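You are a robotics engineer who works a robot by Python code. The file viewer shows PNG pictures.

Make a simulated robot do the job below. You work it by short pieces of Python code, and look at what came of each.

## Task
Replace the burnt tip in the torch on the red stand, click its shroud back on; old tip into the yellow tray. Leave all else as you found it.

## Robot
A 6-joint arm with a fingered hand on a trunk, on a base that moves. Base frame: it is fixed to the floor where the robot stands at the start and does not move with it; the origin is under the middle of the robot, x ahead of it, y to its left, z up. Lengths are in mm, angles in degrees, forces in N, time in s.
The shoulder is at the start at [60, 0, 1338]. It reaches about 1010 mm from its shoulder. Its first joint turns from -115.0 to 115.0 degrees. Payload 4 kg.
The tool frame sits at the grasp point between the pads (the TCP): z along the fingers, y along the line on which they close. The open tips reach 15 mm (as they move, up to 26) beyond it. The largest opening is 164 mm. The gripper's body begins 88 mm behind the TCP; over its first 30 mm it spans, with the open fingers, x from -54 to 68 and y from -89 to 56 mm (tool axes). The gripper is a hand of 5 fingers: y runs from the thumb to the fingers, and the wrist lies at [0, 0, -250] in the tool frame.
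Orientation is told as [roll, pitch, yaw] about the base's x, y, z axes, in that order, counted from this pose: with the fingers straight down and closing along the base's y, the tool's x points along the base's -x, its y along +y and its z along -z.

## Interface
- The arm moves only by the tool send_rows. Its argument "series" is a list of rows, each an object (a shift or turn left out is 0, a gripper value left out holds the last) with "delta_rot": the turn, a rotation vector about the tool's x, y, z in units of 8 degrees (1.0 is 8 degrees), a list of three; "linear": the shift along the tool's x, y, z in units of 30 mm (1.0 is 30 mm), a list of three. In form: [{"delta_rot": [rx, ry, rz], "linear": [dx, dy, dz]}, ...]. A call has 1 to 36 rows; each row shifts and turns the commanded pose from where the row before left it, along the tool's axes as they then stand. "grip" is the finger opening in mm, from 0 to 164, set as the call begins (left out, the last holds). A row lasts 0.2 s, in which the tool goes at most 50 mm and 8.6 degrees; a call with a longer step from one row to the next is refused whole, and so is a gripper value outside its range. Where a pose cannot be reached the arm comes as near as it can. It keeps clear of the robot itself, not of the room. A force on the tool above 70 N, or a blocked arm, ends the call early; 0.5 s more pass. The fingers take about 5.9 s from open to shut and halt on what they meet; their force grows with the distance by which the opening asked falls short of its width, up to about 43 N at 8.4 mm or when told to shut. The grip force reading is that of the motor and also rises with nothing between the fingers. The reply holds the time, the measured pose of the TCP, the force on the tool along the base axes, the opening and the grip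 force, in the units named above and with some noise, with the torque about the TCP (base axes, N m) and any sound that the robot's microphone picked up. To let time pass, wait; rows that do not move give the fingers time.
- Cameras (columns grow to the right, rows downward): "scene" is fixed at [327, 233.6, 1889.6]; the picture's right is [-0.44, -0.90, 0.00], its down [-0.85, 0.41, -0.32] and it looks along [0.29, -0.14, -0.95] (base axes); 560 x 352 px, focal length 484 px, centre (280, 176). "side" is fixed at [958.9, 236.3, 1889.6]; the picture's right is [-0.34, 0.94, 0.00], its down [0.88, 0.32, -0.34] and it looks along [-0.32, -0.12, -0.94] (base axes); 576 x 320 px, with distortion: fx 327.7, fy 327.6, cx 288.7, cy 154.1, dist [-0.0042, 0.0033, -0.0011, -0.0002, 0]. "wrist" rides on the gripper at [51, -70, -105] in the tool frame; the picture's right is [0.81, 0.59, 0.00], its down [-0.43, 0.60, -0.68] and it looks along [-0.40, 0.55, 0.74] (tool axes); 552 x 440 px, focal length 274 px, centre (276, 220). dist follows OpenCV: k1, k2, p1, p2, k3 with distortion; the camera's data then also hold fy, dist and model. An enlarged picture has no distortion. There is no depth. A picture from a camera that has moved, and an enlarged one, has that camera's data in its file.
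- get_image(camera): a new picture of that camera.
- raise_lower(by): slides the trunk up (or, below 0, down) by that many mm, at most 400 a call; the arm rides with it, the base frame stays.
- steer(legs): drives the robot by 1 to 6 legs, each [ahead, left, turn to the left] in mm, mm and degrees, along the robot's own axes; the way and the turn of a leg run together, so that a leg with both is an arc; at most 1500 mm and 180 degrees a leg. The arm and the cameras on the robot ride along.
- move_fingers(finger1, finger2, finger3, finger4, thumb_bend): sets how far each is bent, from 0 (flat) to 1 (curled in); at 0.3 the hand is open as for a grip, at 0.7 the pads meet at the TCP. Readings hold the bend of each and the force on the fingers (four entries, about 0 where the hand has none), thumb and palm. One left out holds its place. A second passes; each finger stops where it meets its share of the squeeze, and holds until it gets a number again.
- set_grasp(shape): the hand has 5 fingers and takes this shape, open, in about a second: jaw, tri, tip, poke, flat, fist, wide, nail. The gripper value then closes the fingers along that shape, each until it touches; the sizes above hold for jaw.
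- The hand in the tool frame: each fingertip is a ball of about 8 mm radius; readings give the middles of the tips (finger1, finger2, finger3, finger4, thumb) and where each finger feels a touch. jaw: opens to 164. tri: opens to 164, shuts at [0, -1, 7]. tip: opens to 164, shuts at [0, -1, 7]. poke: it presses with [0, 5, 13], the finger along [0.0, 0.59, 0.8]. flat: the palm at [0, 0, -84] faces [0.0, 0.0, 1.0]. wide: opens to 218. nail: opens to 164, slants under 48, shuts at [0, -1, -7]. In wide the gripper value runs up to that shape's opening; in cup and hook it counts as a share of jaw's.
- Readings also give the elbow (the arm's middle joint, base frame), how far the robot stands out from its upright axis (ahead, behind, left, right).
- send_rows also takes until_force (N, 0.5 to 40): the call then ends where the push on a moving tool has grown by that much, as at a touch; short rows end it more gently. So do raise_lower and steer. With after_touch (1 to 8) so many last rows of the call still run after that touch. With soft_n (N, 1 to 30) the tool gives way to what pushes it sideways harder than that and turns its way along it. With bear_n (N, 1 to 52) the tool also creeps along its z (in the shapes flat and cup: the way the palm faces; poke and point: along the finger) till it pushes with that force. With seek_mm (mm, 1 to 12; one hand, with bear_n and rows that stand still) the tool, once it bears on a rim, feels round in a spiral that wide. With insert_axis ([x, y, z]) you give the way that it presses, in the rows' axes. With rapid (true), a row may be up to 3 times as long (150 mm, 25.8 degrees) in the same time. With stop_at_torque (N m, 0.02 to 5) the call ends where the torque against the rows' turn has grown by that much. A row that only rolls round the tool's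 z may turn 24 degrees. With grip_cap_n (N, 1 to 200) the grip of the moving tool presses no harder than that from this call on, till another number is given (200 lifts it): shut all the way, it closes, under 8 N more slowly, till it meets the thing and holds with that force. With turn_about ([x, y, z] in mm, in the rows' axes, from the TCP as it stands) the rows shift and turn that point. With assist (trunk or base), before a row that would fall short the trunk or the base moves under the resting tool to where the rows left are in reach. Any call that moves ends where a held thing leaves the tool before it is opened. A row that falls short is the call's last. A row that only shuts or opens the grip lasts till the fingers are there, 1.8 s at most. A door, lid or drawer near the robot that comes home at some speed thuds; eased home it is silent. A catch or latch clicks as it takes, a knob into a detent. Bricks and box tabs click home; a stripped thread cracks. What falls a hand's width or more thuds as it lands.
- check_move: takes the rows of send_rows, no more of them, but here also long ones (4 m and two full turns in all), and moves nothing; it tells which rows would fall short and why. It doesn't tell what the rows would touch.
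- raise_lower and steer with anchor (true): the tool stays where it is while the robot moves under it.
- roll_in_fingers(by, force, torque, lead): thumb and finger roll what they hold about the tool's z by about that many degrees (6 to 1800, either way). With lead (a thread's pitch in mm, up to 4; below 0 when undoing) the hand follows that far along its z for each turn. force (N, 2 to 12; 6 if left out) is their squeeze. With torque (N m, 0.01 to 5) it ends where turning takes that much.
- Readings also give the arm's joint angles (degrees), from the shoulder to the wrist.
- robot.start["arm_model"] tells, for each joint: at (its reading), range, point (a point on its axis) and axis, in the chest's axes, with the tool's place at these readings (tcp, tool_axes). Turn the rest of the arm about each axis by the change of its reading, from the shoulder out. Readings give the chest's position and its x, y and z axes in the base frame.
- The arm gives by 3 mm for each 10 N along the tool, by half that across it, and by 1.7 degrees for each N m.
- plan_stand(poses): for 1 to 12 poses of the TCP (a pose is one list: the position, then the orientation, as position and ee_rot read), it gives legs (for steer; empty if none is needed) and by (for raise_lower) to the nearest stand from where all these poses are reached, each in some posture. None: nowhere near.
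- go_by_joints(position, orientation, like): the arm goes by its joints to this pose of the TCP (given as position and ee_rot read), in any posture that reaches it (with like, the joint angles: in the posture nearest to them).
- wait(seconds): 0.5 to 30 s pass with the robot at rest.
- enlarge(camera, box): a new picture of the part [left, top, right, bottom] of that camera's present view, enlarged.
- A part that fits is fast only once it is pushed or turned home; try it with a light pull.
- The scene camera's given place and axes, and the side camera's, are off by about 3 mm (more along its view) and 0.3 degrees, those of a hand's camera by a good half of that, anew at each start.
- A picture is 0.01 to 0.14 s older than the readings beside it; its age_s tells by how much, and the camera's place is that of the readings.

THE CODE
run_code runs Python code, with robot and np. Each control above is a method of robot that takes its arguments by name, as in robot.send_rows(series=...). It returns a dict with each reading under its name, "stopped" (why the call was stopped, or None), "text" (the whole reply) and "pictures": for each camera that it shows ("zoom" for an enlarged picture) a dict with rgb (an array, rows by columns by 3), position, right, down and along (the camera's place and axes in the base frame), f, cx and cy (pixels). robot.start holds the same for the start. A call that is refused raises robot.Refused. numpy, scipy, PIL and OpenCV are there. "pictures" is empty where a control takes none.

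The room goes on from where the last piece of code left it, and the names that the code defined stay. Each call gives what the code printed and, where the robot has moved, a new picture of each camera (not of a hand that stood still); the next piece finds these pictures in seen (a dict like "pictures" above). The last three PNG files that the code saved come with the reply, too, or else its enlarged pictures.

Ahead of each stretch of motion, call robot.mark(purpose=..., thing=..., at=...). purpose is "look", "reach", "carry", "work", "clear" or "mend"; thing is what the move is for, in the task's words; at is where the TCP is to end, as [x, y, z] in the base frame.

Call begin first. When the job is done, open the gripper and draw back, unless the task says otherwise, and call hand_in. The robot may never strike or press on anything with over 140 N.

Request:
begin()

```text
The code runs in /workdir/runs/start0.
clock: 0.0
position: [466.2, -194.6, 1164.4]
ee_rot: [0.0, 0.1, 0.0]
contact_force: [-1.2, -0.1, 0.3]
wrist_torque: [-0.02, 0.01, 0.01]
gripper_width: 164.1
grip_force: 0.2
shape: jaw
bend: [0.3, 0.3, 0.3, 0.3, 0.3]
finger forces: [0.0, 0.1, 0.1, 0.0, 0.1, 0.0]
fingertips: [[84.4, -28.2, 6.6], [52.6, 73.6, 7.1], [-53.1, 73.7, 7.0], [-84.4, -27.6, 7.0], [-0.5, -89.7, 6.4]]
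joint angles: [25.7, 15.2, 0.0, 118.7, 0.0, 46.0, -115.7]
elbow: [176.1, -56.2, 1669.5]
trunk travel left (down, up): [-866.0, 124.0]
robot x, y, heading: [1.3, -2.7, 0.1]
stands out: [562.0, 308.0, 308.0, 308.0]
chest position: [1.9, 0.3, 1339.0]
chest axes: [[1.0, 0.0, -0.001], [0.0, 1.0, -0.0002], [0.001, 0.0002, 1.0]]
at 0 s; pictures: scene, wrist, side
```

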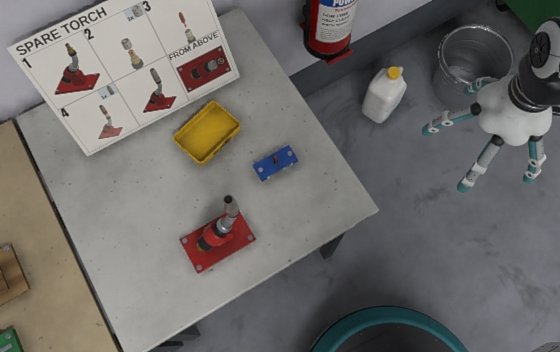

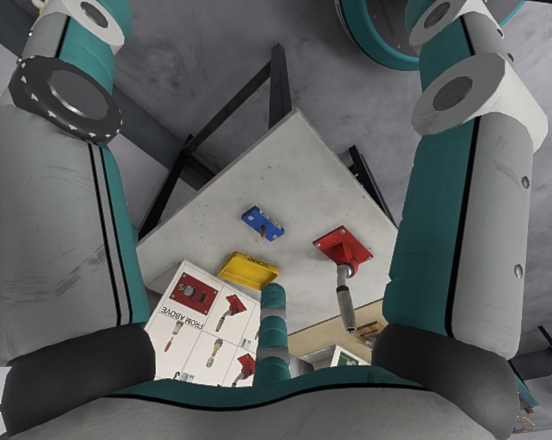

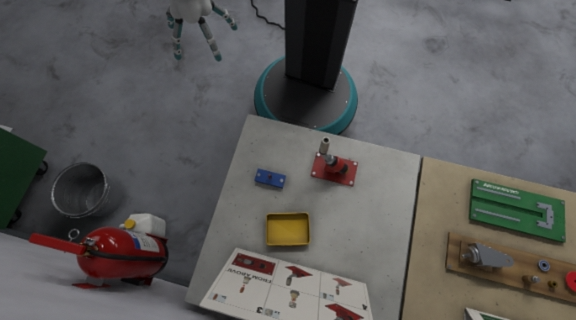

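```python
from PIL import Image
import os
def save(p,name):
    Image.fromarray(np.asarray(p['rgb']).astype(np.uint8)).save(name)
def zoom(cam,box,name):
    r=robot.enlarge(camera=cam,box=box)
    p=r['pictures']['zoom']; save(p,name); return p
z1=zoom('scene',[0,0,250,160],'z1.png')
z2=zoom('scene',[170,180,270,280],'z2.png')
z3=zoom('scene',[240,130,310,195],'z3.png')
print({k:v for k,v in z1.items() if k!='rgb'}, z1['rgb'].shape)
print(robot.start.keys())
print(robot.start['arm_model'])
for c,p in robot.start['pictures'].items(): print(c,{k:v for k,v in p.items() if k!='rgb'})
```

```text
{'position': array([ 327. ,  233.6, 1889.6]), 'right': array([-0.4351, -0.9004,  0.    ]), 'down': array([-0.8528,  0.412 , -0.321 ]), 'along': array([ 0.289 , -0.1396, -0.9471]), 'f': 1063.8, 'cx': 616.0, 'cy': 387.2, 'age_s': 0.04} (352, 560, 3)
dict_keys(['stopped', 'text', 'clock', 'position', 'ee_rot', 'contact_force', 'wrist_torque', 'gripper_width', 'grip_force', 'shape', 'bend', 'finger forces', 'fingertips', 'joint angles', 'elbow', 'trunk travel left (down, up)', 'robot x, y, heading', 'stands out', 'chest position', 'chest axes', 'pictures', 'arm_model'])
{'at': [25.69, 15.24, 0.0, 118.75, -0.03, 46.0, -115.66], 'range': [[-112.0, 112.0], [-18.0, 155.0], [0.0, 0.0], [2.0, 147.0], [-164.0, 164.0], [-81.0, 81.0], [-172.0, 172.0]], 'point': [[58.7, -0.2, -99.6], [58.6, -0.2, 0.4], [83.6, -12.3, 102.5], [175.7, -56.8, 330.6], [284.0, -108.9, 268.9], [462.5, -194.6, 78.2], [462.5, -194.6, 8.2]], 'axis': [[0.001, 0.0002, -1.0], [0.4335, 0.9012, 0.0006], [0.0, 0.0, 0.0], [0.4335, 0.9012, 0.0006], [0.6491, -0.3118, -0.6939], [0.4332, 0.9013, 0.0003], [0.001, -0.0002, -1.0]], 'slides': [False, False, False, False, False, False, False], 'tcp': [462.7, -194.6, -171.9], 'tool_axes':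 [[-1.0, 0.0002, -0.001], [0.0002, 1.0, -0.0002], [0.001, -0.0002, -1.0]]}
scene {'position': array([ 327. ,  233.6, 1889.6]), 'right': array([-0.4351, -0.9004,  0.    ]), 'down': array([-0.8528,  0.412 , -0.321 ]), 'along': array([ 0.289 , -0.1396, -0.9471]), 'f': 483.6, 'cx': 280.0, 'cy': 176.0, 'age_s': 0.04}
wrist {'position': array([ 414.9, -263.5, 1269.3]), 'right': array([-0.8093,  0.5874,  0.0009]), 'down': array([0.4326, 0.595 , 0.6773]), 'along': array([ 0.3973,  0.5486, -0.7356]), 'f': 273.5, 'cx': 276.0, 'cy': 220.0, 'age_s': 0.031}
side {'position': array([ 958.9,  236.3, 1889.6]), 'right': array([-0.3418,  0.9398,  0.    ]), 'down': array([ 0.8843,  0.3216, -0.3385]), 'along': array([-0.3181, -0.1157, -0.941 ]), 'f': 327.7, 'cx': 288.7, 'cy': 154.1, 'fy': 327.6, 'dist': array([-0.0042,  0.0033, -0.0011, -0.0002,  0.    ]), 'model': 'radial', 'age_s': 0.025}
at 0 s; pictures: z1.png, z2.png, z3.png
```

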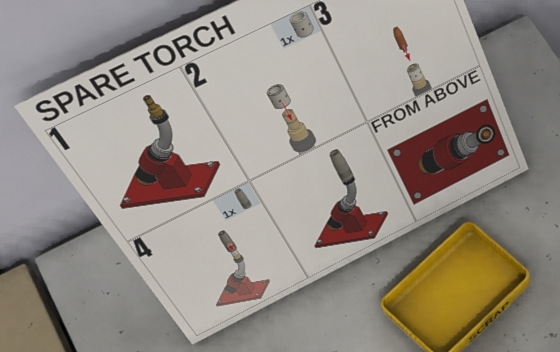

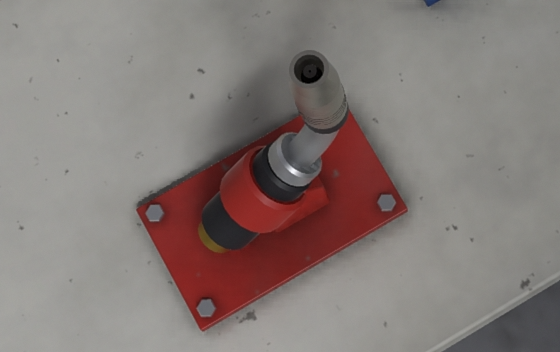

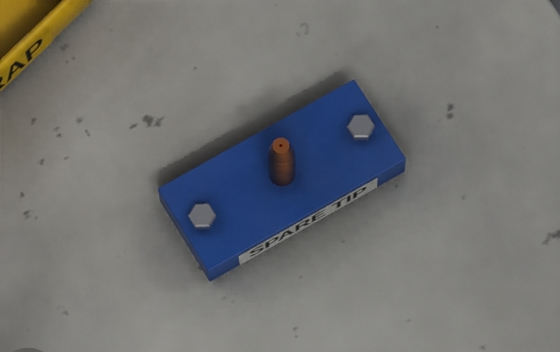

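```python
z1=zoom('scene',[80,0,175,80],'z1.png')
z2=zoom('scene',[140,0,240,100],'z2.png')
z3=zoom('scene',[55,65,190,160],'z3.png')
```

```text
at 0 s; pictures: z1.png, z2.png, z3.png
```

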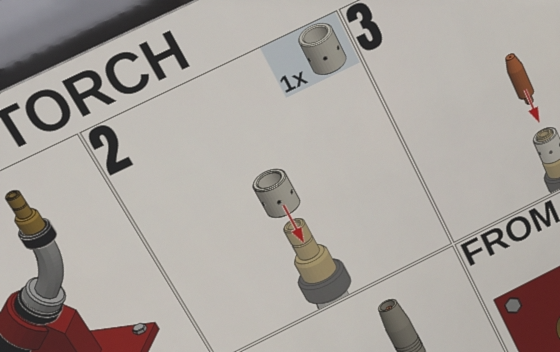

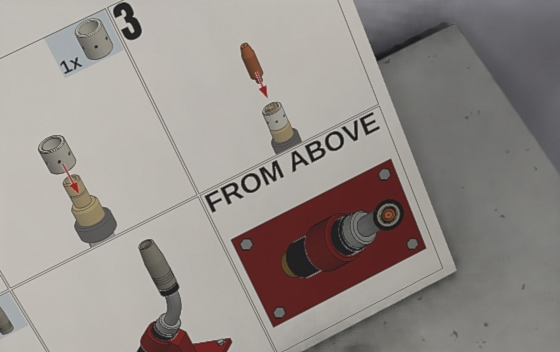

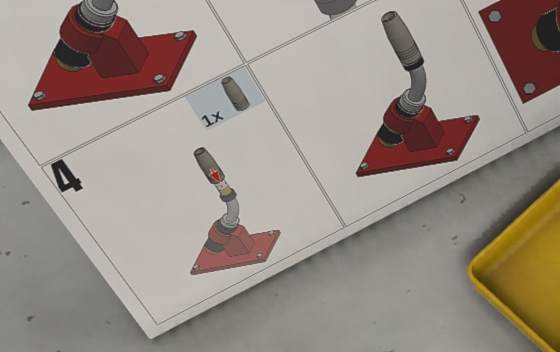

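```python
z1=zoom('side',[200,240,380,320],'z1.png')
z2=zoom('wrist',[300,215,400,340],'z2.png')
z3=zoom('wrist',[230,195,300,255],'z3.png')
```

```text
at 0 s; pictures: z1.png, z2.png, z3.png
```

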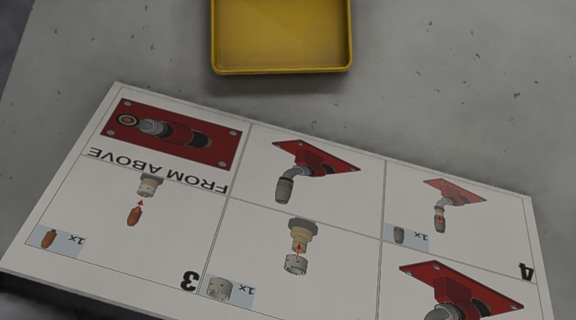

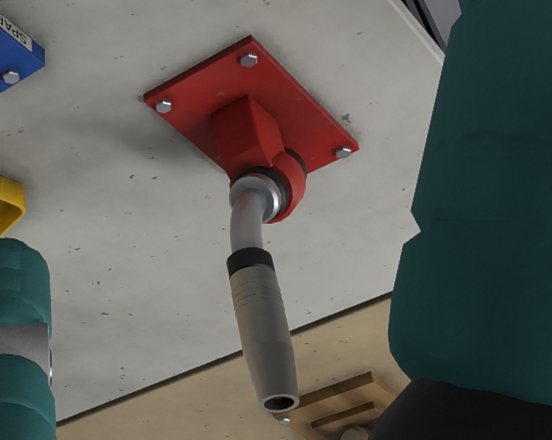

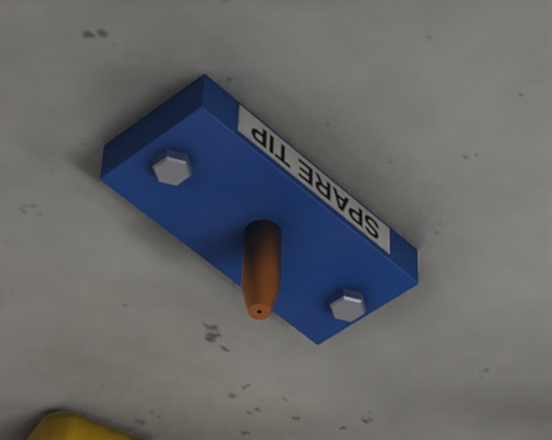

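```python
sA=zoom('scene',[175,185,268,243.5],'z1.png')
sB=zoom('side',[285,132,381,185.3],'z2.png')
sC=zoom('wrist',[298,262,390,335.3],'z3.png')
for p in (sA,sB,sC): print({k:v for k,v in p.items() if k!='rgb'})
```

```text
{'position': array([ 327. ,  233.6, 1889.6]), 'right': array([-0.4351, -0.9004,  0.    ]), 'down': array([-0.8528,  0.412 , -0.321 ]), 'along': array([ 0.289 , -0.1396, -0.9471]), 'f': 2909.6, 'cx': 632.0, 'cy': -54.2, 'age_s': 0.04}
{'position': array([ 958.9,  236.3, 1889.6]), 'right': array([-0.3418,  0.9398,  0.    ]), 'down': array([ 0.8843,  0.3216, -0.3385]), 'along': array([-0.3181, -0.1157, -0.941 ]), 'f': 1964.6, 'cx': 22.1, 'cy': 132.6, 'age_s': 0.025}
{'position': array([ 414.9, -263.5, 1269.3]), 'right': array([-0.8093,  0.5874,  0.0009]), 'down': array([0.4326, 0.595 , 0.6773]), 'along': array([ 0.3973,  0.5486, -0.7356]), 'f': 1640.8, 'cx': -132.0, 'cy': -251.9, 'age_s': 0.031}
at 0 s; pictures: z1.png, z2.png, z3.png
```

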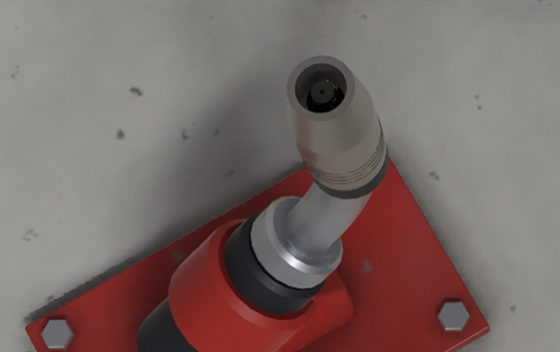

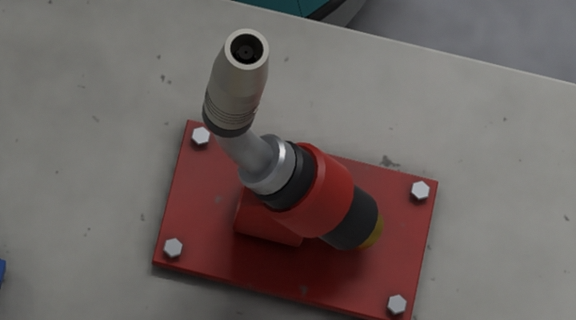

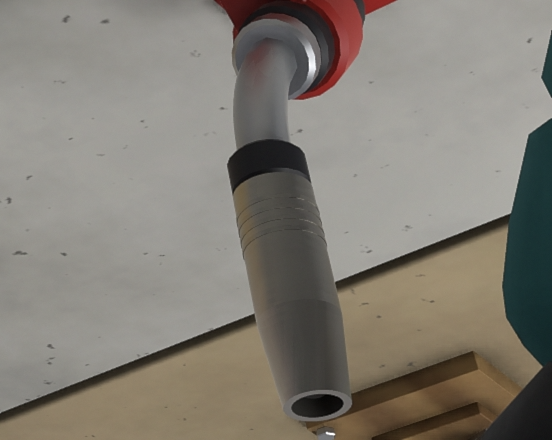

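```python
np.set_printoptions(precision=2,suppress=True)
def ray(p,u,v):
    d=np.array(p['along'])+np.array(p['right'])*(u-p['cx'])/p['f']+np.array(p['down'])*(v-p['cy'])/p['f']
    return np.array(p['position'],float),d/np.linalg.norm(d)
def tri(obs):
    A=np.zeros((3,3));b=np.zeros(3);rs=[ray(*o) for o in obs]
    for o,d in rs:
        M=np.eye(3)-np.outer(d,d);A+=M;b+=M@o
    X=np.linalg.solve(A,b)
    return X,np.array([np.linalg.norm(np.cross(X-o,d)) for o,d in rs])
def proj(p,X):
    d=np.array(X,float)-p['position'];z=d@p['along']
    return np.stack([p['cx']+p['f']*(d@p['right'])/z,p['cy']+p['f']*(d@p['down'])/z],-1)
def onz(p,u,v,z):
    o,d=ray(p,u,v);return o+d*(z-o[2])/d[2]
print('top',tri([(sA,321.5,87.5),(sB,246.5,49),(sC,318.5,405)]))
print('top',tri([(sA,321.5,87.5),(sB,246.5,49)]))
tA=zoom('scene',[230,135,323,193.5],'z1.png')
tB=zoom('side',[225,150,321,203.3],'z2.png')
tC=zoom('wrist',[218,190,310,263.3],'z3.png')
```

```text
top (array([ 591.04,  214.75, 1032.97]), array([3.16, 2.9 , 1.95]))
top (array([ 590.76,  214.15, 1025.56]), array([1.6, 1.6]))
at 0 s; pictures: z1.png, z2.png, z3.png
```

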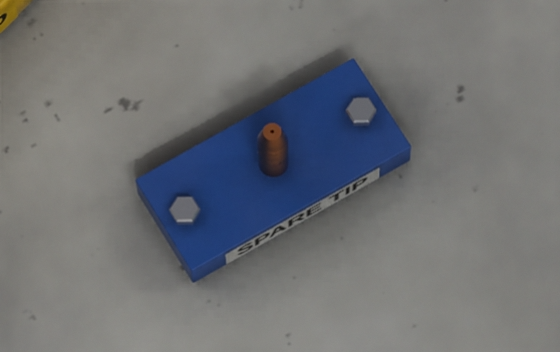

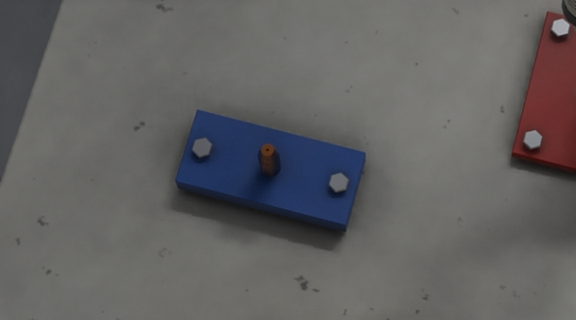

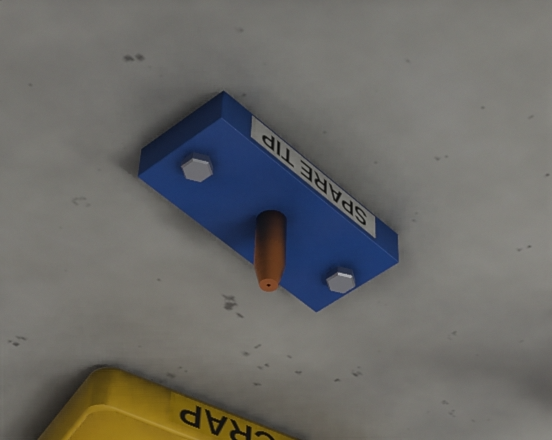

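```python
uA=zoom('scene',[172,218,265,276.5],'z1.png')
uC=zoom('wrist',[295,210,387,283.3],'z2.png')
yA=zoom('scene',[155,98,266,167.8],'z3.png')
print('tip top',tri([(tA,272,131.5),(tB,267.5,149.5),(tC,269,284.5)]))
print('b1',tri([(tA,360.5,110),(tB,202,147),(tC,197,168.5)]))
print('b2',tri([(tA,184,209),(tB,338.5,182),(tC,341.5,281.5)]))
```

```text
tip top (array([694.64,  72.6 , 849.11]), array([4.19, 2.96, 2.13]))
b1 (array([698.36,  32.46, 818.76]), array([4.31, 2.92, 2.19]))
b2 (array([691.01, 112.57, 818.63]), array([4.04, 2.9 , 2.14]))
at 0 s; pictures: z1.png, z2.png, z3.png
```

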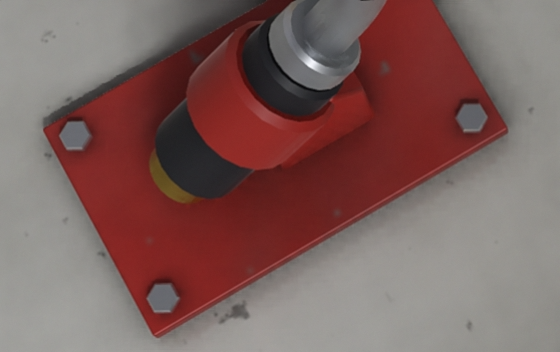

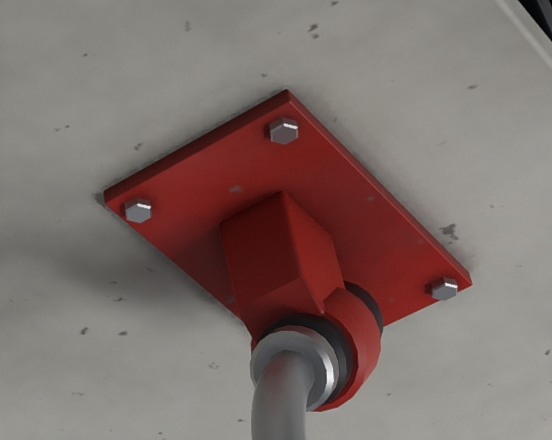

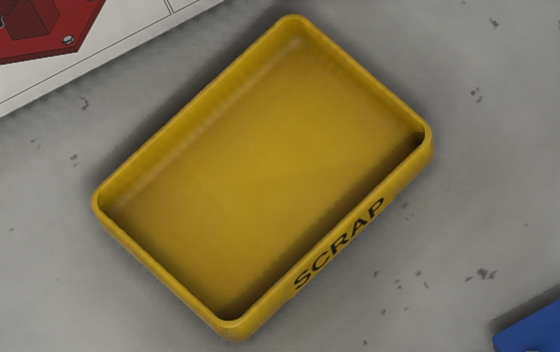

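```python
from scipy.optimize import least_squares
from scipy.spatial.transform import Rotation as Rot
for p in (sA,tA,uA,yA): p['cam']='scene'
for p in (sB,tB): p['cam']='side'
for p in (sC,tC,uC): p['cam']='wrist'
OBS={
'stop':[(sA,321.5,87.5),(sB,246.5,49),(sC,318.5,405)],
'ttop':[(tA,272,131.5),(tB,267.5,149.5),(tC,269,284.5)],
'b1':[(tA,360.5,110),(tB,202,147),(tC,197,169)],
'b2':[(tA,184,209),(tB,338.5,182),(tC,341.5,282)],
'r1':[(uA,471,116.5),(sB,201,135),(uC,284,133)],
'r2':[(uA,162.5,296.5),(sB,420,189.5),(uC,444.5,291.5)],
'r3':[(sB,173,247),(uC,138,213)],
'r4':[(uA,75,134),(sB,397,304)],
}
CAMS=['scene','side','wrist']
def corr(p,e):
    R=np.stack([p['right'],p['down'],p['along']],1)
    R2=R@Rot.from_rotvec(np.radians(e[3:6])).as_matrix()
    q=dict(p);q['position']=np.array(p['position'])+R@e[:3];q['right'],q['down'],q['along']=R2.T
    return q
def bundle(OBS):
    names=list(OBS);X0=np.array([tri(OBS[n])[0] for n in names])
    sig={'scene':np.array([2,2,4,.2,.2,.2]),'side':np.array([2,2,4,.2,.2,.2]),'wrist':np.array([1.2,1.2,2,.13,.13,.13])}
    def f(x):
        E={c:x[6*i:6*i+6] for i,c in enumerate(CAMS)};X=x[18:].reshape(-1,3);r=[]
        for c in CAMS:r+=list(E[c]/sig[c])
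        for n,P in zip(names,X):
            for p,u,v in OBS[n]:
                r+=list((proj(corr(p,E[p['cam']]),P)-[u,v])/p.get('sig',1.0))
        return np.array(r)
    s=least_squares(f,np.r_[np.zeros(18),X0.ravel()])
    C=np.linalg.inv(s.jac.T@s.jac);sd=np.sqrt(np.diag(C))[18:].reshape(-1,3)
    E={c:s.x[6*i:6*i+6] for i,c in enumerate(CAMS)};X=dict(zip(names,s.x[18:].reshape(-1,3)))
    print('cost',s.cost,'maxres',np.abs(s.fun[18:]).max())
    for c in CAMS:print(c,E[c])
    for n,d in zip(names,sd):print(n,X[n],d)
    return E,X
E,X=bundle(OBS)
def C(p): return corr(p,E[p['cam']])
import cv2
def circ(c,a,r,n=48):
    a=np.array(a,float);a/=np.linalg.norm(a);u=np.cross(a,[1,0,0]);u/=np.linalg.norm(u);v=np.cross(a,u)
    t=np.linspace(0,2*np.pi,n);return np.array(c)+r*(np.outer(np.cos(t),u)+np.outer(np.sin(t),v))
def draw(p,curves,name,s=2,cc=True):
    im=cv2.resize(np.asarray(p['rgb']).astype(np.uint8),None,fx=s,fy=s,interpolation=cv2.INTER_CUBIC)
    q=C(p) if cc else p
    for c in curves:
        pts=proj(q,c)*s
        cv2.polylines(im,[np.round(pts*16).astype(np.int32)],False,(0,255,0),1,cv2.LINE_AA,4)
    Image.fromarray(im).save(name)
T=X['stop'];a=np.array([0,0,1.])
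cur=[circ(T,a,10),circ(T-a*75,a,14),circ(T-a*30,a,14),np.array([T,T-a*100])]
draw(sA,cur,'z1.png');draw(sB,cur,'z2.png');draw(sC,cur,'z3.png')
```

```text
cost 2.293640428944037 maxres 0.4747982388145999
scene [-1.27  0.04  1.41  0.12 -0.15 -0.08]
side [-0.01 -1.3  -1.36  0.1   0.01  0.01]
wrist [-0.28 -0.19  0.07  0.04  0.02  0.08]
stop [ 591.19  215.18 1034.34] [1.55 1.89 2.2 ]
ttop [694.72  73.07 850.62] [1.94 1.86 3.  ]
b1 [698.43  33.03 820.6 ] [2.   1.83 3.19]
b2 [691.07 113.08 820.38] [1.96 1.97 3.17]
r1 [557.32 201.27 811.89] [1.75 2.15 3.17]
r2 [545.52 331.15 811.71] [1.8  2.51 3.28]
r3 [627.46 207.59 812.32] [1.86 2.23 3.23]
r4 [615.62 337.6  811.34] [1.88 2.55 3.47]
at 0 s; pictures: z1.png, z2.png, z3.png
```

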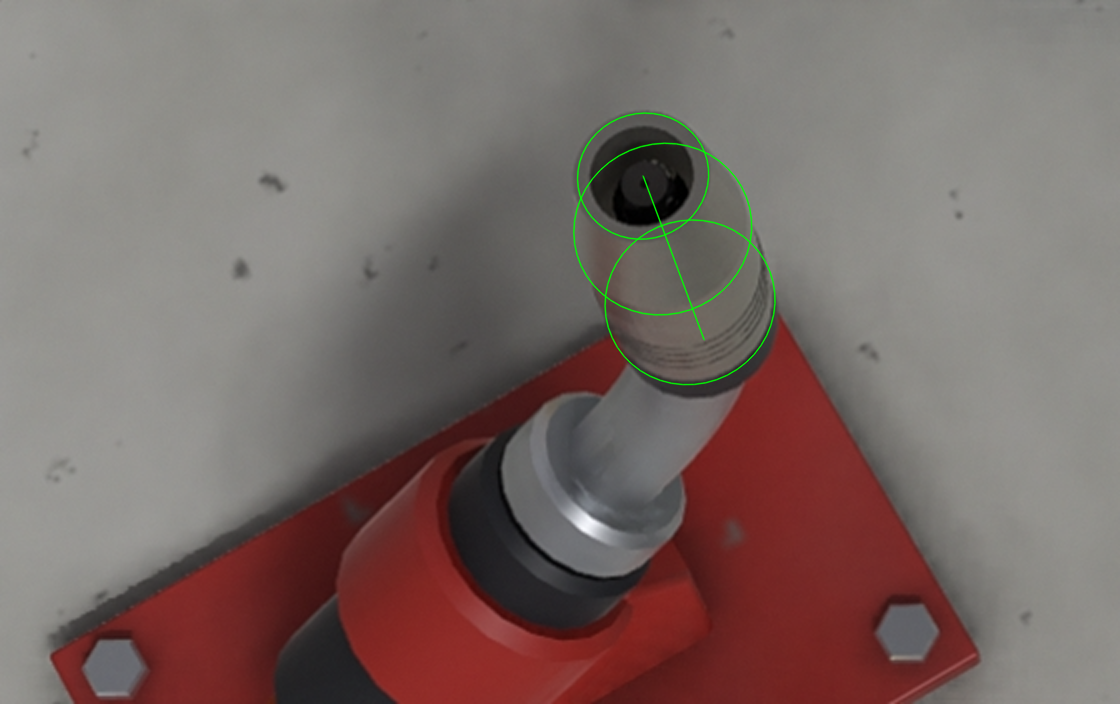

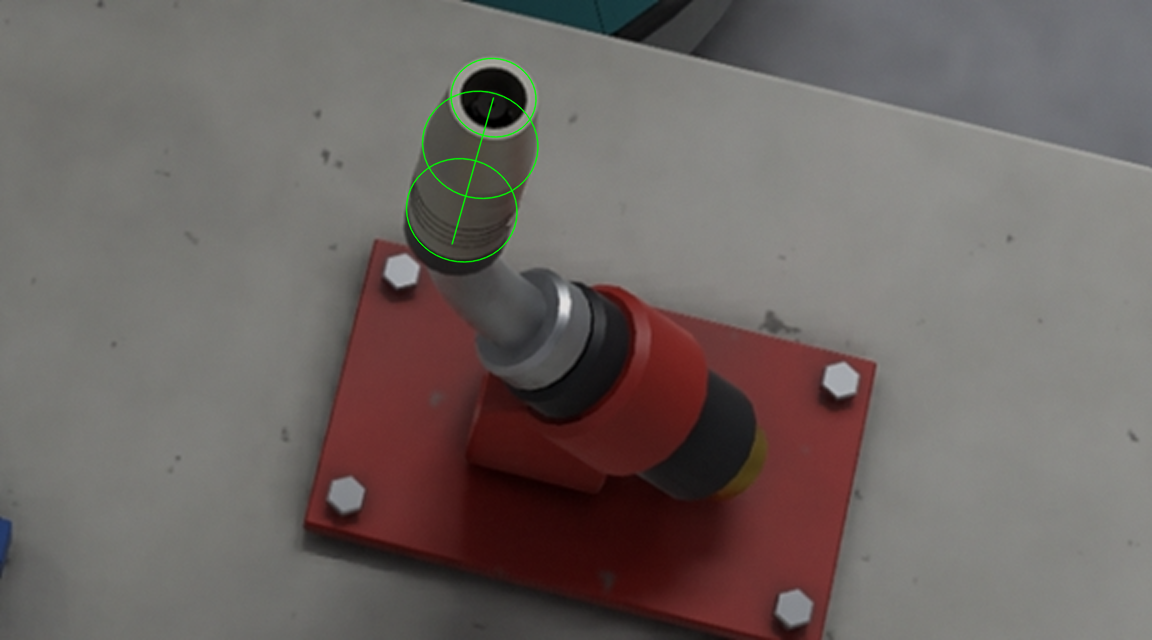

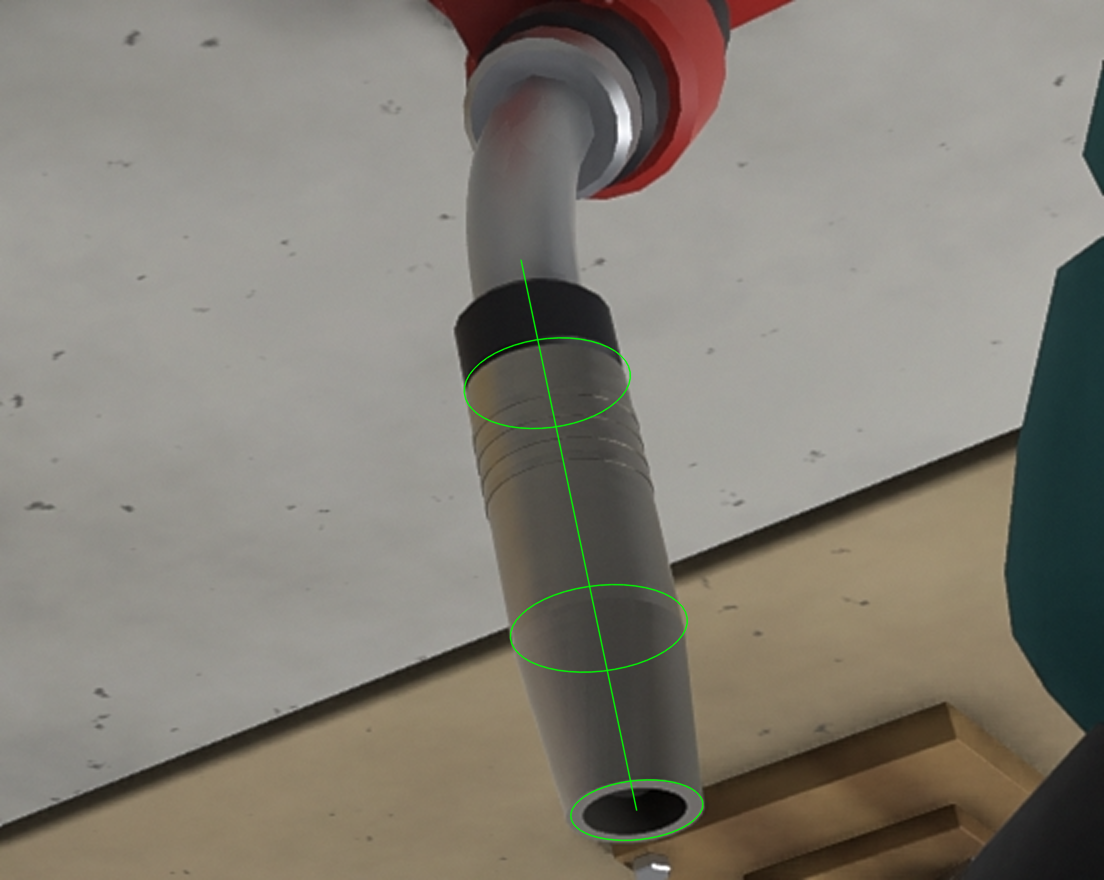

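```python
yB=zoom('side',[240,203,336,256.3],'z1.png');yB['cam']='side'
S0=robot.start['pictures']
for c in S0:S0[c]['cam']=c
print('table corner',tri([(C(S0['scene']),379,210),(C(S0['side']),248,115),(C(S0['wrist']),296,109)]))
for uv in [(148,351),(240,10),(15,118)]:print('edge',onz(C(S0['scene']),*uv,800))
print('board low',tri([(C(S0['scene']),239,77),(C(S0['side']),236,248)]),tri([(C(S0['scene']),87,156),(C(S0['side']),366,284)]))
print('board top',tri([(C(S0['scene']),207,-10),(C(S0['side']),199,306)]))
r=robot.get_image(camera='wrist');print(r.keys());print(r['text'])
poses=[[591,215,1000,0,0,0],[591,215,1130,0,0,0],[695,73,845,0,0,0],[810,170,850,0,0,0],[720,330,840,0,0,0]]
print(robot.plan_stand(poses=poses))
print(robot.plan_stand(poses=poses[:3]))
```

```text
table corner (array([490.53, -97.23, 790.21]), array([0.88, 1.52, 1.17]))
edge [431.9  497.24 800.  ]
edge [1136.18  -31.69  800.  ]
edge [1086.04  602.65  800.  ]
board low (array([946.24,  54.28, 807.03]), array([1.33, 1.33])) (array([907.91, 471.46, 806.86]), array([0.53, 0.53]))
board top (array([1116.43,   46.51,  943.48]), array([4.21, 4.21]))
dict_keys(['stopped', 'text', 'taken', 'pictures'])
taken
{'stopped': None, 'text': 'legs: [[150.0, 75.0, 0.0]]\nby: -200.0', 'legs': [[150.0, 75.0, 0.0]], 'by': -200.0, 'pictures': {}}
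{'stopped': None, 'text': 'legs: [[75.0, 0.0, 0.0]]\nby: 0.0', 'legs': [[75.0, 0.0, 0.0]], 'by': 0.0, 'pictures': {}}
at 0 s; pictures: scene, wrist, side, z1.png
```

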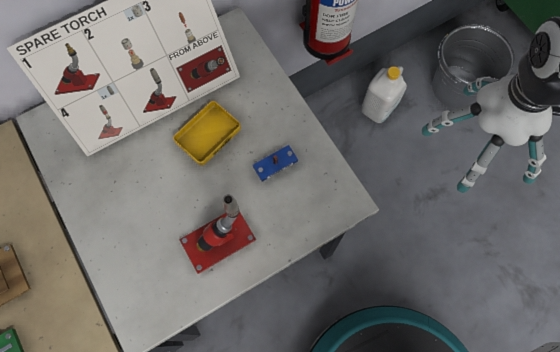

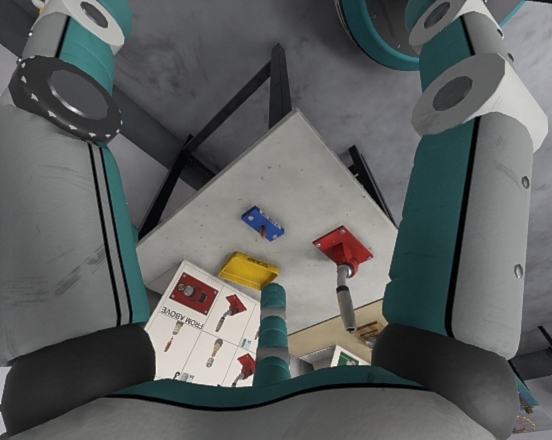

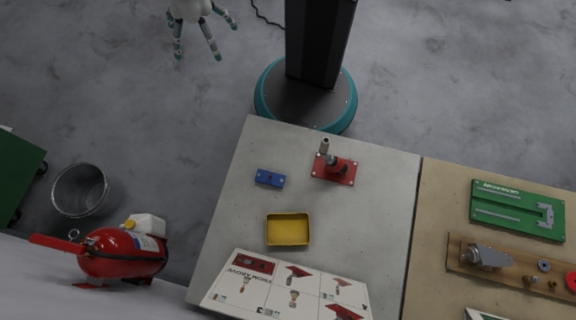

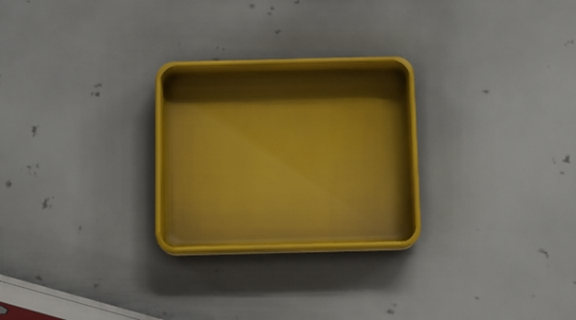

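```python
print('stain',tri([(C(tA),128,104),(C(tB),303,283),(C(tC),230,302)]),tri([(C(uA),239,312),(C(sB),388,161),(C(uC),449,231)]))
TR=[tri([(C(yA),*a_),(C(yB),*b_)])[0] for a_,b_ in [((429,133),(161,66)),((292,16),(161,248)),((94,202),(416,242)),((231,327),(409,61))]]
print(np.array(TR),np.mean(TR,0))
R0=np.diag([-1.,1,-1])
def Rof(rpy): return Rot.from_euler('xyz',rpy,degrees=True).as_matrix()@R0
ST={'r':robot.start}
def show(r,full=False):
    ST['r']=r
    if full: print(r['text']);return r
    print({k:r.get(k) for k in ['stopped','clock','position','ee_rot','contact_force','wrist_torque','gripper_width','grip_force','finger forces']})
    known=('clock','position','ee_rot','contact_force','wrist_torque','gripper_width','grip_force','shape','bend','finger forces','joint angles','elbow','trunk travel','robot x','stands out','chest')
    for l in r['text'].split('\n'):
        if not l.startswith(known):print('  ',l)
    return r
def rows_from(poses,p0=None,Rs=None):
    p=np.array(ST['r']['position'] if p0 is None else p0,float);R=Rof(ST['r']['ee_rot']) if Rs is None else Rs
    rows=[]
    for q,Rq in poses:
        rows.append({'linear':[float(v) for v in R.T@(q-p)/30],'delta_rot':[float(v) for v in np.degrees(Rot.from_matrix(R.T@Rq).as_rotvec())/8]})
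        p,R=q,Rq
    return rows
def path(wps,rpy=(0,0,0),vmax=40,blend=40,nmin=2,p0=None,Rs=None):
    p=np.array(ST['r']['position'] if p0 is None else p0,float);Ra=Rof(ST['r']['ee_rot']) if Rs is None else Rs
    P=[p]+[np.array(w,float) for w in wps];pts=[P[0]]
    for i in range(1,len(P)-1):
        a,b,c=P[i-1],P[i],P[i+1];la,lc=np.linalg.norm(a-b),np.linalg.norm(c-b)
        s=b+(a-b)/la*min(blend,la/2);e=b+(c-b)/lc*min(blend,lc/2)
        for t in np.linspace(0,1,12):pts.append((1-t)**2*s+2*t*(1-t)*b+t*t*e)
    pts.append(P[-1]);pts=np.array(pts);L=np.r_[0,np.cumsum(np.linalg.norm(np.diff(pts,axis=0),axis=1))]
    rv=Rot.from_matrix(Ra.T@Rof(rpy)).as_rotvec()
    n=int(max(nmin,np.ceil(L[-1]/vmax*1.34),np.ceil(np.degrees(np.linalg.norm(rv))/8*1.34)))
    t=np.linspace(0,1,201);v=np.minimum(1,np.minimum(t,1-t)/0.25);s=np.cumsum(v);s=(s-s[0])/(s[-1]-s[0])
    ss=np.interp(np.arange(1,n+1)/n,t,s)
    poses=[(np.array([np.interp(k*L[-1],L,pts[:,j]) for j in range(3)]),Ra@Rot.from_rotvec(rv*k).as_matrix()) for k in ss]
    return rows_from(poses,p,Ra)
STILL={'linear':[0,0,0]}
def go(wps,rpy=(0,0,0),vmax=40,blend=40,still=0,nmin=2,p0=None,Rs=None,**kw):
    rows=path(wps,rpy,vmax,blend,nmin,p0,Rs)+[STILL]*still
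    return show(robot.send_rows(series=rows,**kw))
robot.mark(purpose='reach',thing='shroud',at=[591,215,1075])
show(robot.steer(legs=[[125,75,0]]),True)
r=go([[591,215,1150],[591,215,1075]],grip=60,blend=70,still=2)
print(r['text'])
```

```text
stain (array([748.14, 112.34, 800.29]), array([0.13, 0.07, 0.19])) (array([530.6 , 309.16, 800.08]), array([0.37, 0.24, 0.36]))
[[814.92 109.17 827.99]
 [903.34 143.21 822.89]
 [854.39 267.56 821.02]
 [765.98 233.3  824.8 ]] [834.66 188.31 824.17]
clock: 1.9
position: [591.8, -119.4, 1164.9]
ee_rot: [-0.1, 0.2, -0.1]
contact_force: [-0.6, -0.8, 0.6]
wrist_torque: [-0.01, 0.01, 0.0]
gripper_width: 164.1
grip_force: 0.1
shape: jaw
bend: [0.3, 0.3, 0.3, 0.3, 0.3]
finger forces: [0.0, 0.0, 0.0, 0.0, 0.0, 0.0]
fingertips: [[84.4, -28.2, 6.6], [52.6, 73.6, 7.1], [-53.1, 73.7, 7.0], [-84.4, -27.6, 7.0], [-0.5, -89.7, 6.4]]
joint angles: [25.7, 15.3, 0.0, 118.7, -0.1, 46.1, -115.6]
elbow: [303.6, 16.4, 1669.0]
trunk travel left (down, up): [-866.0, 124.0]
robot x, y, heading: [127.2, 78.6, -0.1]
stands out: [562.0, 342.0, 319.0, 319.0]
chest position: [128.5, 75.6, 1338.7]
chest axes: [[1.0, -0.0016, -0.0014], [0.0016, 1.0, -0.0004], [0.0014, 0.0004, 1.0]]
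{'stopped': None, 'clock': 5.9, 'position': [588.4, 216.0, 1076.6], 'ee_rot': [-0.1, 0.1, -0.1], 'contact_force': [-0.1, -0.8, 0.0], 'wrist_torque': [-0.01, -0.02, 0.0], 'gripper_width': 59.3, 'grip_force': 0.1, 'finger forces': [0.0, 0.0, 0.1, 0.1, 0.0, 0.0]}
   mean force: [-0.06, -0.47, 0.14]
   fingertips: [[36.0, -11.9, 7.2], [22.1, 30.5, 7.5], [-22.2, 30.1, 7.2], [-36.4, -12.3, 6.9], [-0.1, -37.5, 6.5]]
   joints allow a turn about the tool's z of: [240.0, -100.0]
clock: 5.9
position: [588.4, 216.0, 1076.6]
ee_rot: [-0.1, 0.1, -0.1]
contact_force: [-0.1, -0.8, 0.0]
mean force: [-0.06, -0.47, 0.14]
wrist_torque: [-0.01, -0.02, 0.0]
gripper_width: 59.3
grip_force: 0.1
shape: jaw
bend: [0.55, 0.56, 0.56, 0.55, 0.56]
finger forces: [0.0, 0.0, 0.1, 0.1, 0.0, 0.0]
fingertips: [[36.0, -11.9, 7.2], [22.1, 30.5, 7.5], [-22.2, 30.1, 7.2], [-36.4, -12.3, 6.9], [-0.1, -37.5, 6.5]]
joint angles: [-19.3, 23.2, 0.0, 124.2, 0.0, 32.6, -70.7]
elbow: [350.3, 130.8, 1645.1]
joints allow a turn about the tool's z of: [240.0, -100.0]
trunk travel left (down, up): [-866.0, 124.0]
robot x, y, heading: [127.2, 78.6, -0.1]
stands out: [538.0, 342.0, 319.0, 319.0]
chest position: [127.5, 75.4, 1337.6]
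chest axes: [[1.0, -0.0016, -0.0011], [0.0016, 1.0, -0.0014], [0.0011, 0.0014, 1.0]]
at 6 s; pictures: scene, wrist, side
```

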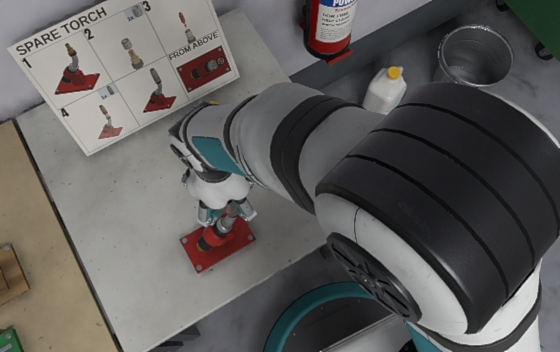

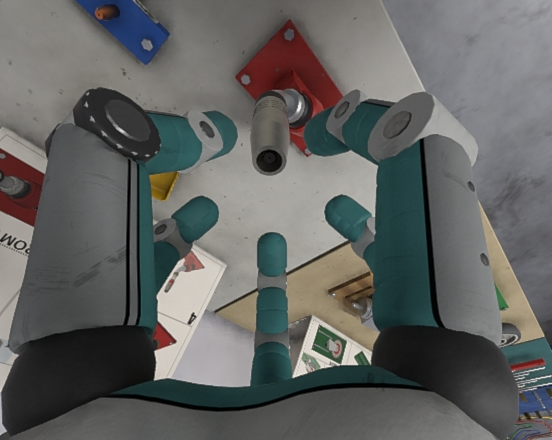

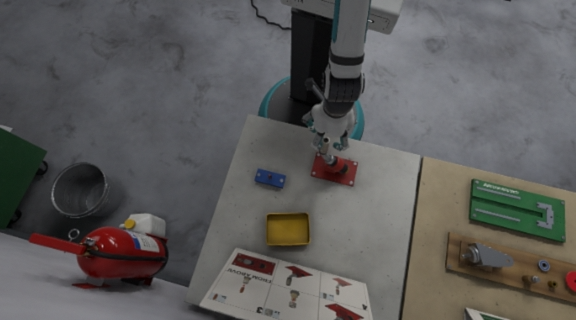

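```python
def Z(cam,c,w,name):
    H={'wrist':440/552,'scene':352/560,'side':320/576}[cam]
    p=zoom(cam,[c[0]-w/2,c[1]-w*H/2,c[0]+w/2,c[1]+w*H/2],name);p['cam']=cam;return p
w1=Z('wrist',(270,135),120,'z1.png')
w2=Z('wrist',(270,55),92,'z2.png')
w3=Z('wrist',(125,37),92,'z3.png')
print(w1['position'],w2['position'],w3['position'],seen['wrist']['position'])
print(proj(C(w1),X['stop']),proj(C(w2),X['r1']),proj(C(w2),X['r3']),proj(C(w3),X['ttop']),proj(C(w3),X['b2']))
```

```text
[ 538.5  146.6 1181.1] [ 538.5  146.6 1181.1] [ 538.5  146.6 1181.1] [ 538.5  146.6 1181.1]
[287.37 344.72] [400.16 104.12] [137.19 371.21] [132.1   88.45] [418.38 268.21]
at 6 s; pictures: z1.png, z2.png, z3.png
```

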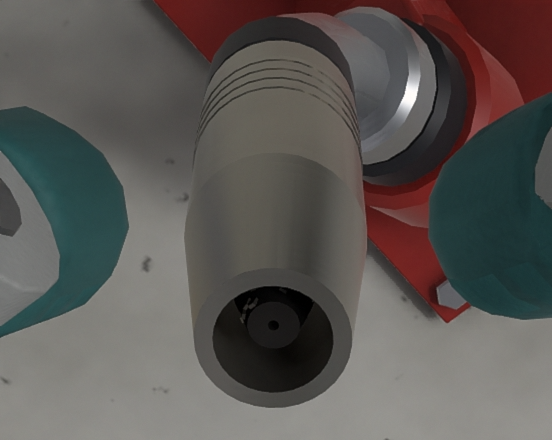

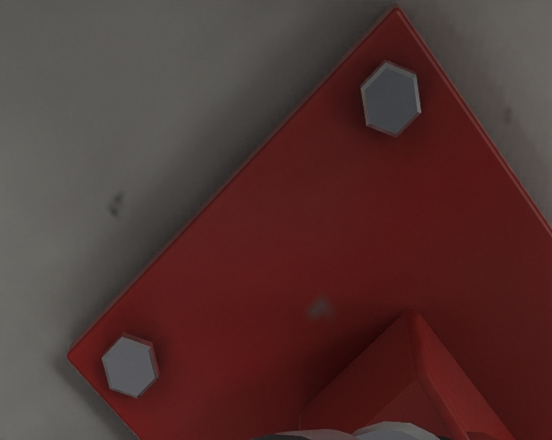

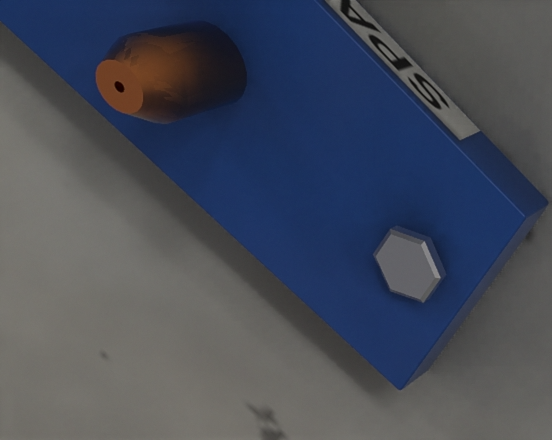

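```python
OBS['stop'].append((w1,272.5,338));OBS['r1'].append((w2,391,99));OBS['r3'].append((w2,129.5,366.5));OBS['ttop'].append((w3,119.5,87));OBS['b2'].append((w3,407,265))
OBS['st1']=[(tA,128,104),(tB,303,283),(tC,230,302)];OBS['st2']=[(uA,239,312),(sB,388,161),(uC,449,231)]
E,X=bundle(OBS)
def camR(p): return np.stack([p['right'],p['down'],p['along']],1)
for p,rr in ((S0['wrist'],robot.start),(w1,ST['r'])):
    R=Rof(rr['ee_rot']);print(R.T@(p['position']-rr['position']));print(np.round(R.T@camR(p),4).tolist())
```

```text
cost 6.971372103889294 maxres 0.8202390210601607
scene [-0.59 -0.7   5.01  0.17 -0.15  0.  ]
side [-0.58 -1.61  0.82  0.08 -0.05  0.01]
wrist [ 0.2   0.38  0.13  0.04 -0.13  0.17]
stop [ 592.16  213.41 1035.26] [1.2  1.21 1.5 ]
ttop [695.57  71.94 851.97] [1.37 1.41 1.55]
b1 [699.08  31.92 821.87] [1.43 1.45 1.61]
b2 [691.86 111.61 821.96] [1.4  1.41 1.6 ]
r1 [558.54 199.73 813.61] [1.38 1.37 1.68]
r2 [547.06 328.98 813.55] [1.4  1.46 1.82]
r3 [628.29 205.93 813.84] [1.38 1.36 1.69]
r4 [616.83 335.34 813.48] [1.44 1.46 2.18]
st1 [748.75 110.82 801.73] [1.45 1.46 1.68]
st2 [532.16 306.98 801.93] [1.4  1.47 1.81]
[  51.48  -68.9  -104.81]
[[0.8093, -0.4314, -0.3986], [0.5874, 0.595, 0.5486], [0.0005, -0.6781, 0.7349]]
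[  49.96  -69.67 -104.29]
[[0.8094, -0.4317, -0.398], [0.5872, 0.5949, 0.5489], [-0.0001, -0.6781, 0.735]]
at 6 s; pictures: none, as the robot has not moved
```

```python
CAMOFF=np.array([50.5,-69.6,-104.6])
def tcp(r=None):
    r=r or ST['r'];p=r['pictures'].get('wrist') or robot.get_image(camera='wrist')['pictures']['wrist']
    return np.array(p['position'])-Rof(r['ee_rot'])@CAMOFF
AX=np.array([592.2,213.4])
print(tcp())
robot.mark(purpose='reach',thing='shroud',at=[*AX,999])
r=go([[*AX,999]],grip=42,vmax=18,still=2,p0=(tcp()+ST['r']['position'])/2)
print(tcp())
w4=Z('wrist',(276,240),220,'z1.png')
```

```text
[ 588.94  215.93 1076.29]
{'stopped': None, 'clock': 7.6, 'position': [590.8, 212.8, 999.5], 'ee_rot': [-0.1, 0.1, -0.1], 'contact_force': [0.4, 0.0, -0.3], 'wrist_torque': [-0.01, 0.01, 0.0], 'gripper_width': 42.8, 'grip_force': 0.1, 'finger forces': [0.0, 0.0, 0.0, 0.0, 0.0, 0.0]}
   mean force: [-0.43, -0.43, -0.11]
   fingertips: [[27.2, -8.7, 6.0], [16.6, 23.8, 5.8], [-16.8, 23.4, 8.1], [-27.5, -9.1, 6.5], [0.4, -28.6, 6.9]]
   joints allow a turn about the tool's z of: [240.0, -100.0]
[591.84 213.13 998.79]
at 8 s; pictures: scene, wrist, side, z1.png
```

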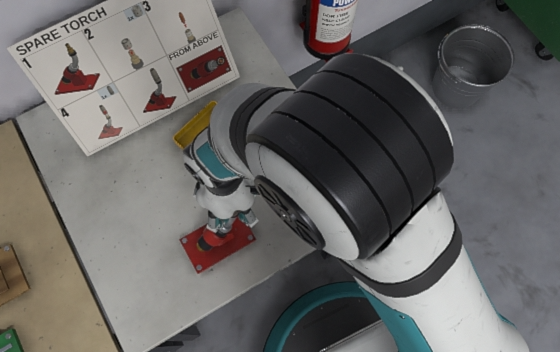

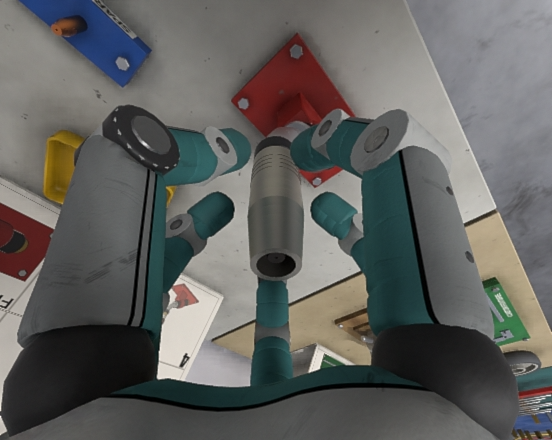

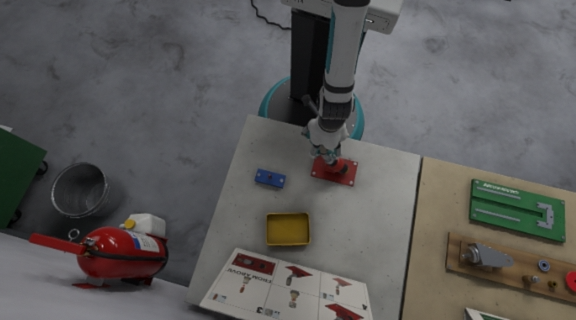

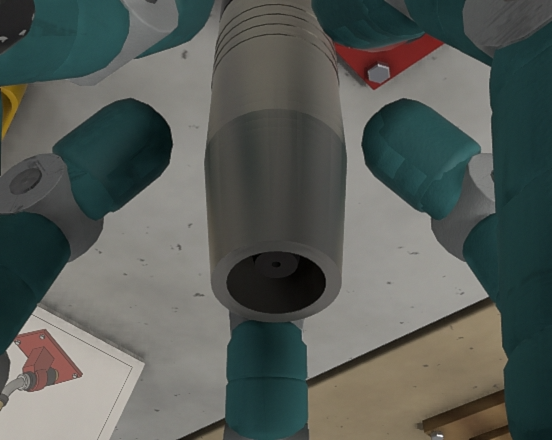

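```python
def ball(p,c,r=8):
    return circ(c,np.array(c)-p['position'],r)
t0=tcp();Rn=Rof(ST['r']['ee_rot'])
tips=[t0+Rn@np.array(t) for t in ST['r']['fingertips']]
w5=Z('wrist',(272,185),160,'z2.png')
draw(w5,[ball(w5,t) for t in tips]+[np.array([t0+[0,0,40],t0-[0,0,40]])],'z1.png',cc=False)
print(proj(C(w4),X['stop']),onz(C(w4),276.5,282,1035.2),onz(w4,276.5,282,1035.2))
```

```text
[275.76 277.46] [ 592.79  214.45 1035.2 ] [ 592.45  214.17 1035.2 ]
at 8 s; pictures: z2.png, z1.png
```

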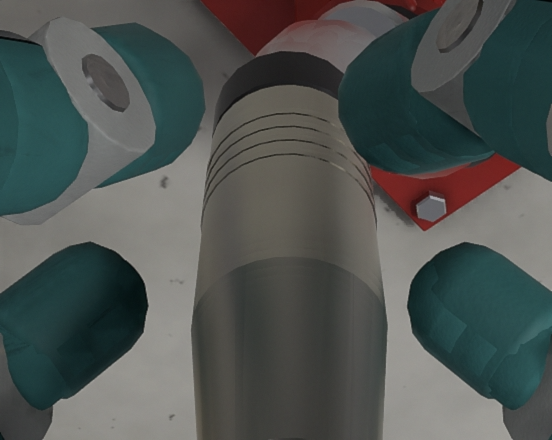

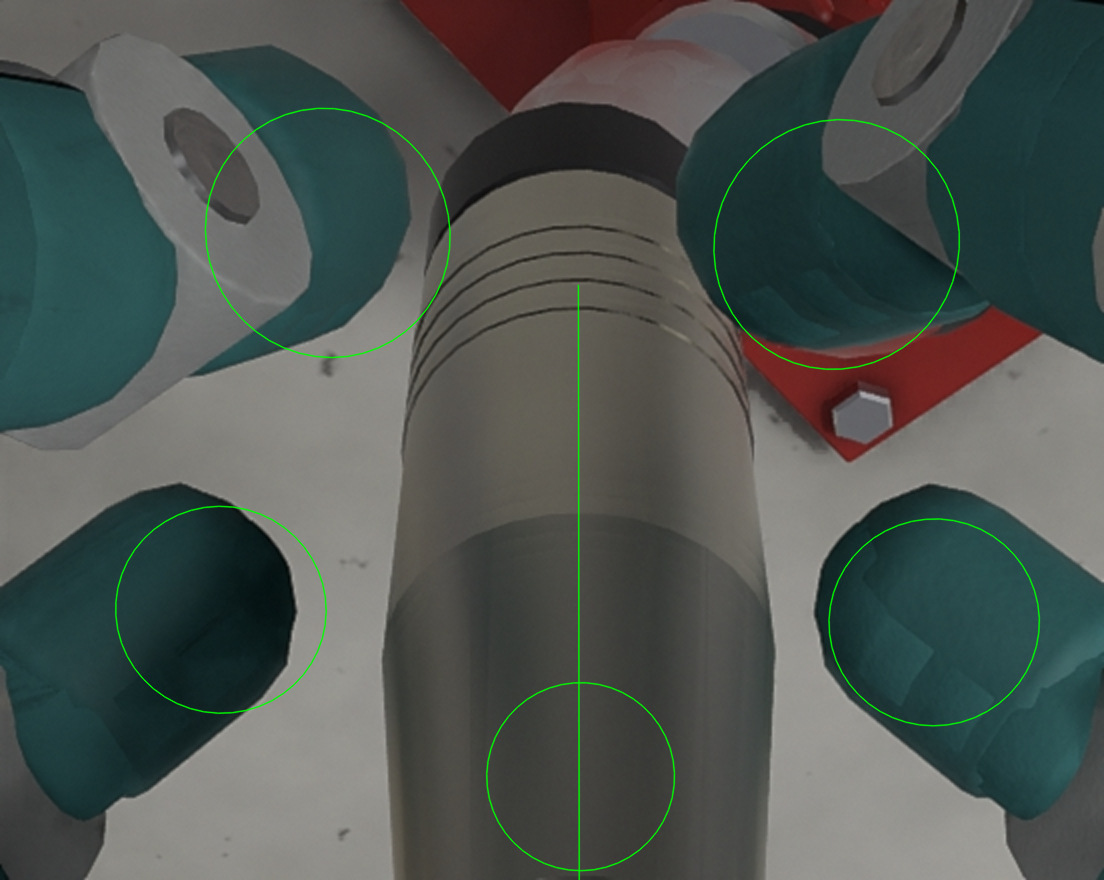

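```python
def rel(d,n=1,still=0,**kw):
    R=Rof(ST.get('rpy',(0,0,0)));l=[float(v) for v in R.T@np.array(d,float)/30/n]
    return show(robot.send_rows(series=[{'linear':l}]*n+[STILL]*still,**kw))
AX=np.array([591.2,215.7])
robot.mark(purpose='reach',thing='shroud',at=[*AX,999])
r=rel([-0.4,2.6,0],1,still=7,grip=0)
print(tcp())
w6=Z('wrist',(272,210),200,'z1.png')
```

```text
{'stopped': None, 'clock': 9.3, 'position': [592.2, 216.4, 997.7], 'ee_rot': [0.0, 0.1, -0.2], 'contact_force': [-1.0, -1.6, -0.1], 'wrist_torque': [0.01, -0.07, -0.02], 'gripper_width': 22.4, 'grip_force': 43.0, 'finger forces': [37.2, 36.1, 40.0, 38.6, 42.5, 0.0]}
   mean force: [-0.51, -0.55, 0.28]
   fingertips: [[16.1, -5.3, 4.3], [12.4, 14.3, 5.1], [-11.2, 15.0, 4.9], [-17.7, -3.9, 6.5], [0.0, -15.6, 4.8]]
   touch: [[11.9, -4.2, 5.4], [9.5, 11.4, 4.7], [-8.1, 11.8, 5.8], [-12.9, -4.4, 5.7], [-0.7, -12.0, 5.2]]
   joints allow a turn about the tool's z of: [240.0, -100.0]
[591.76 214.92 997.41]
at 9 s; pictures: scene, wrist, side, z1.png
```

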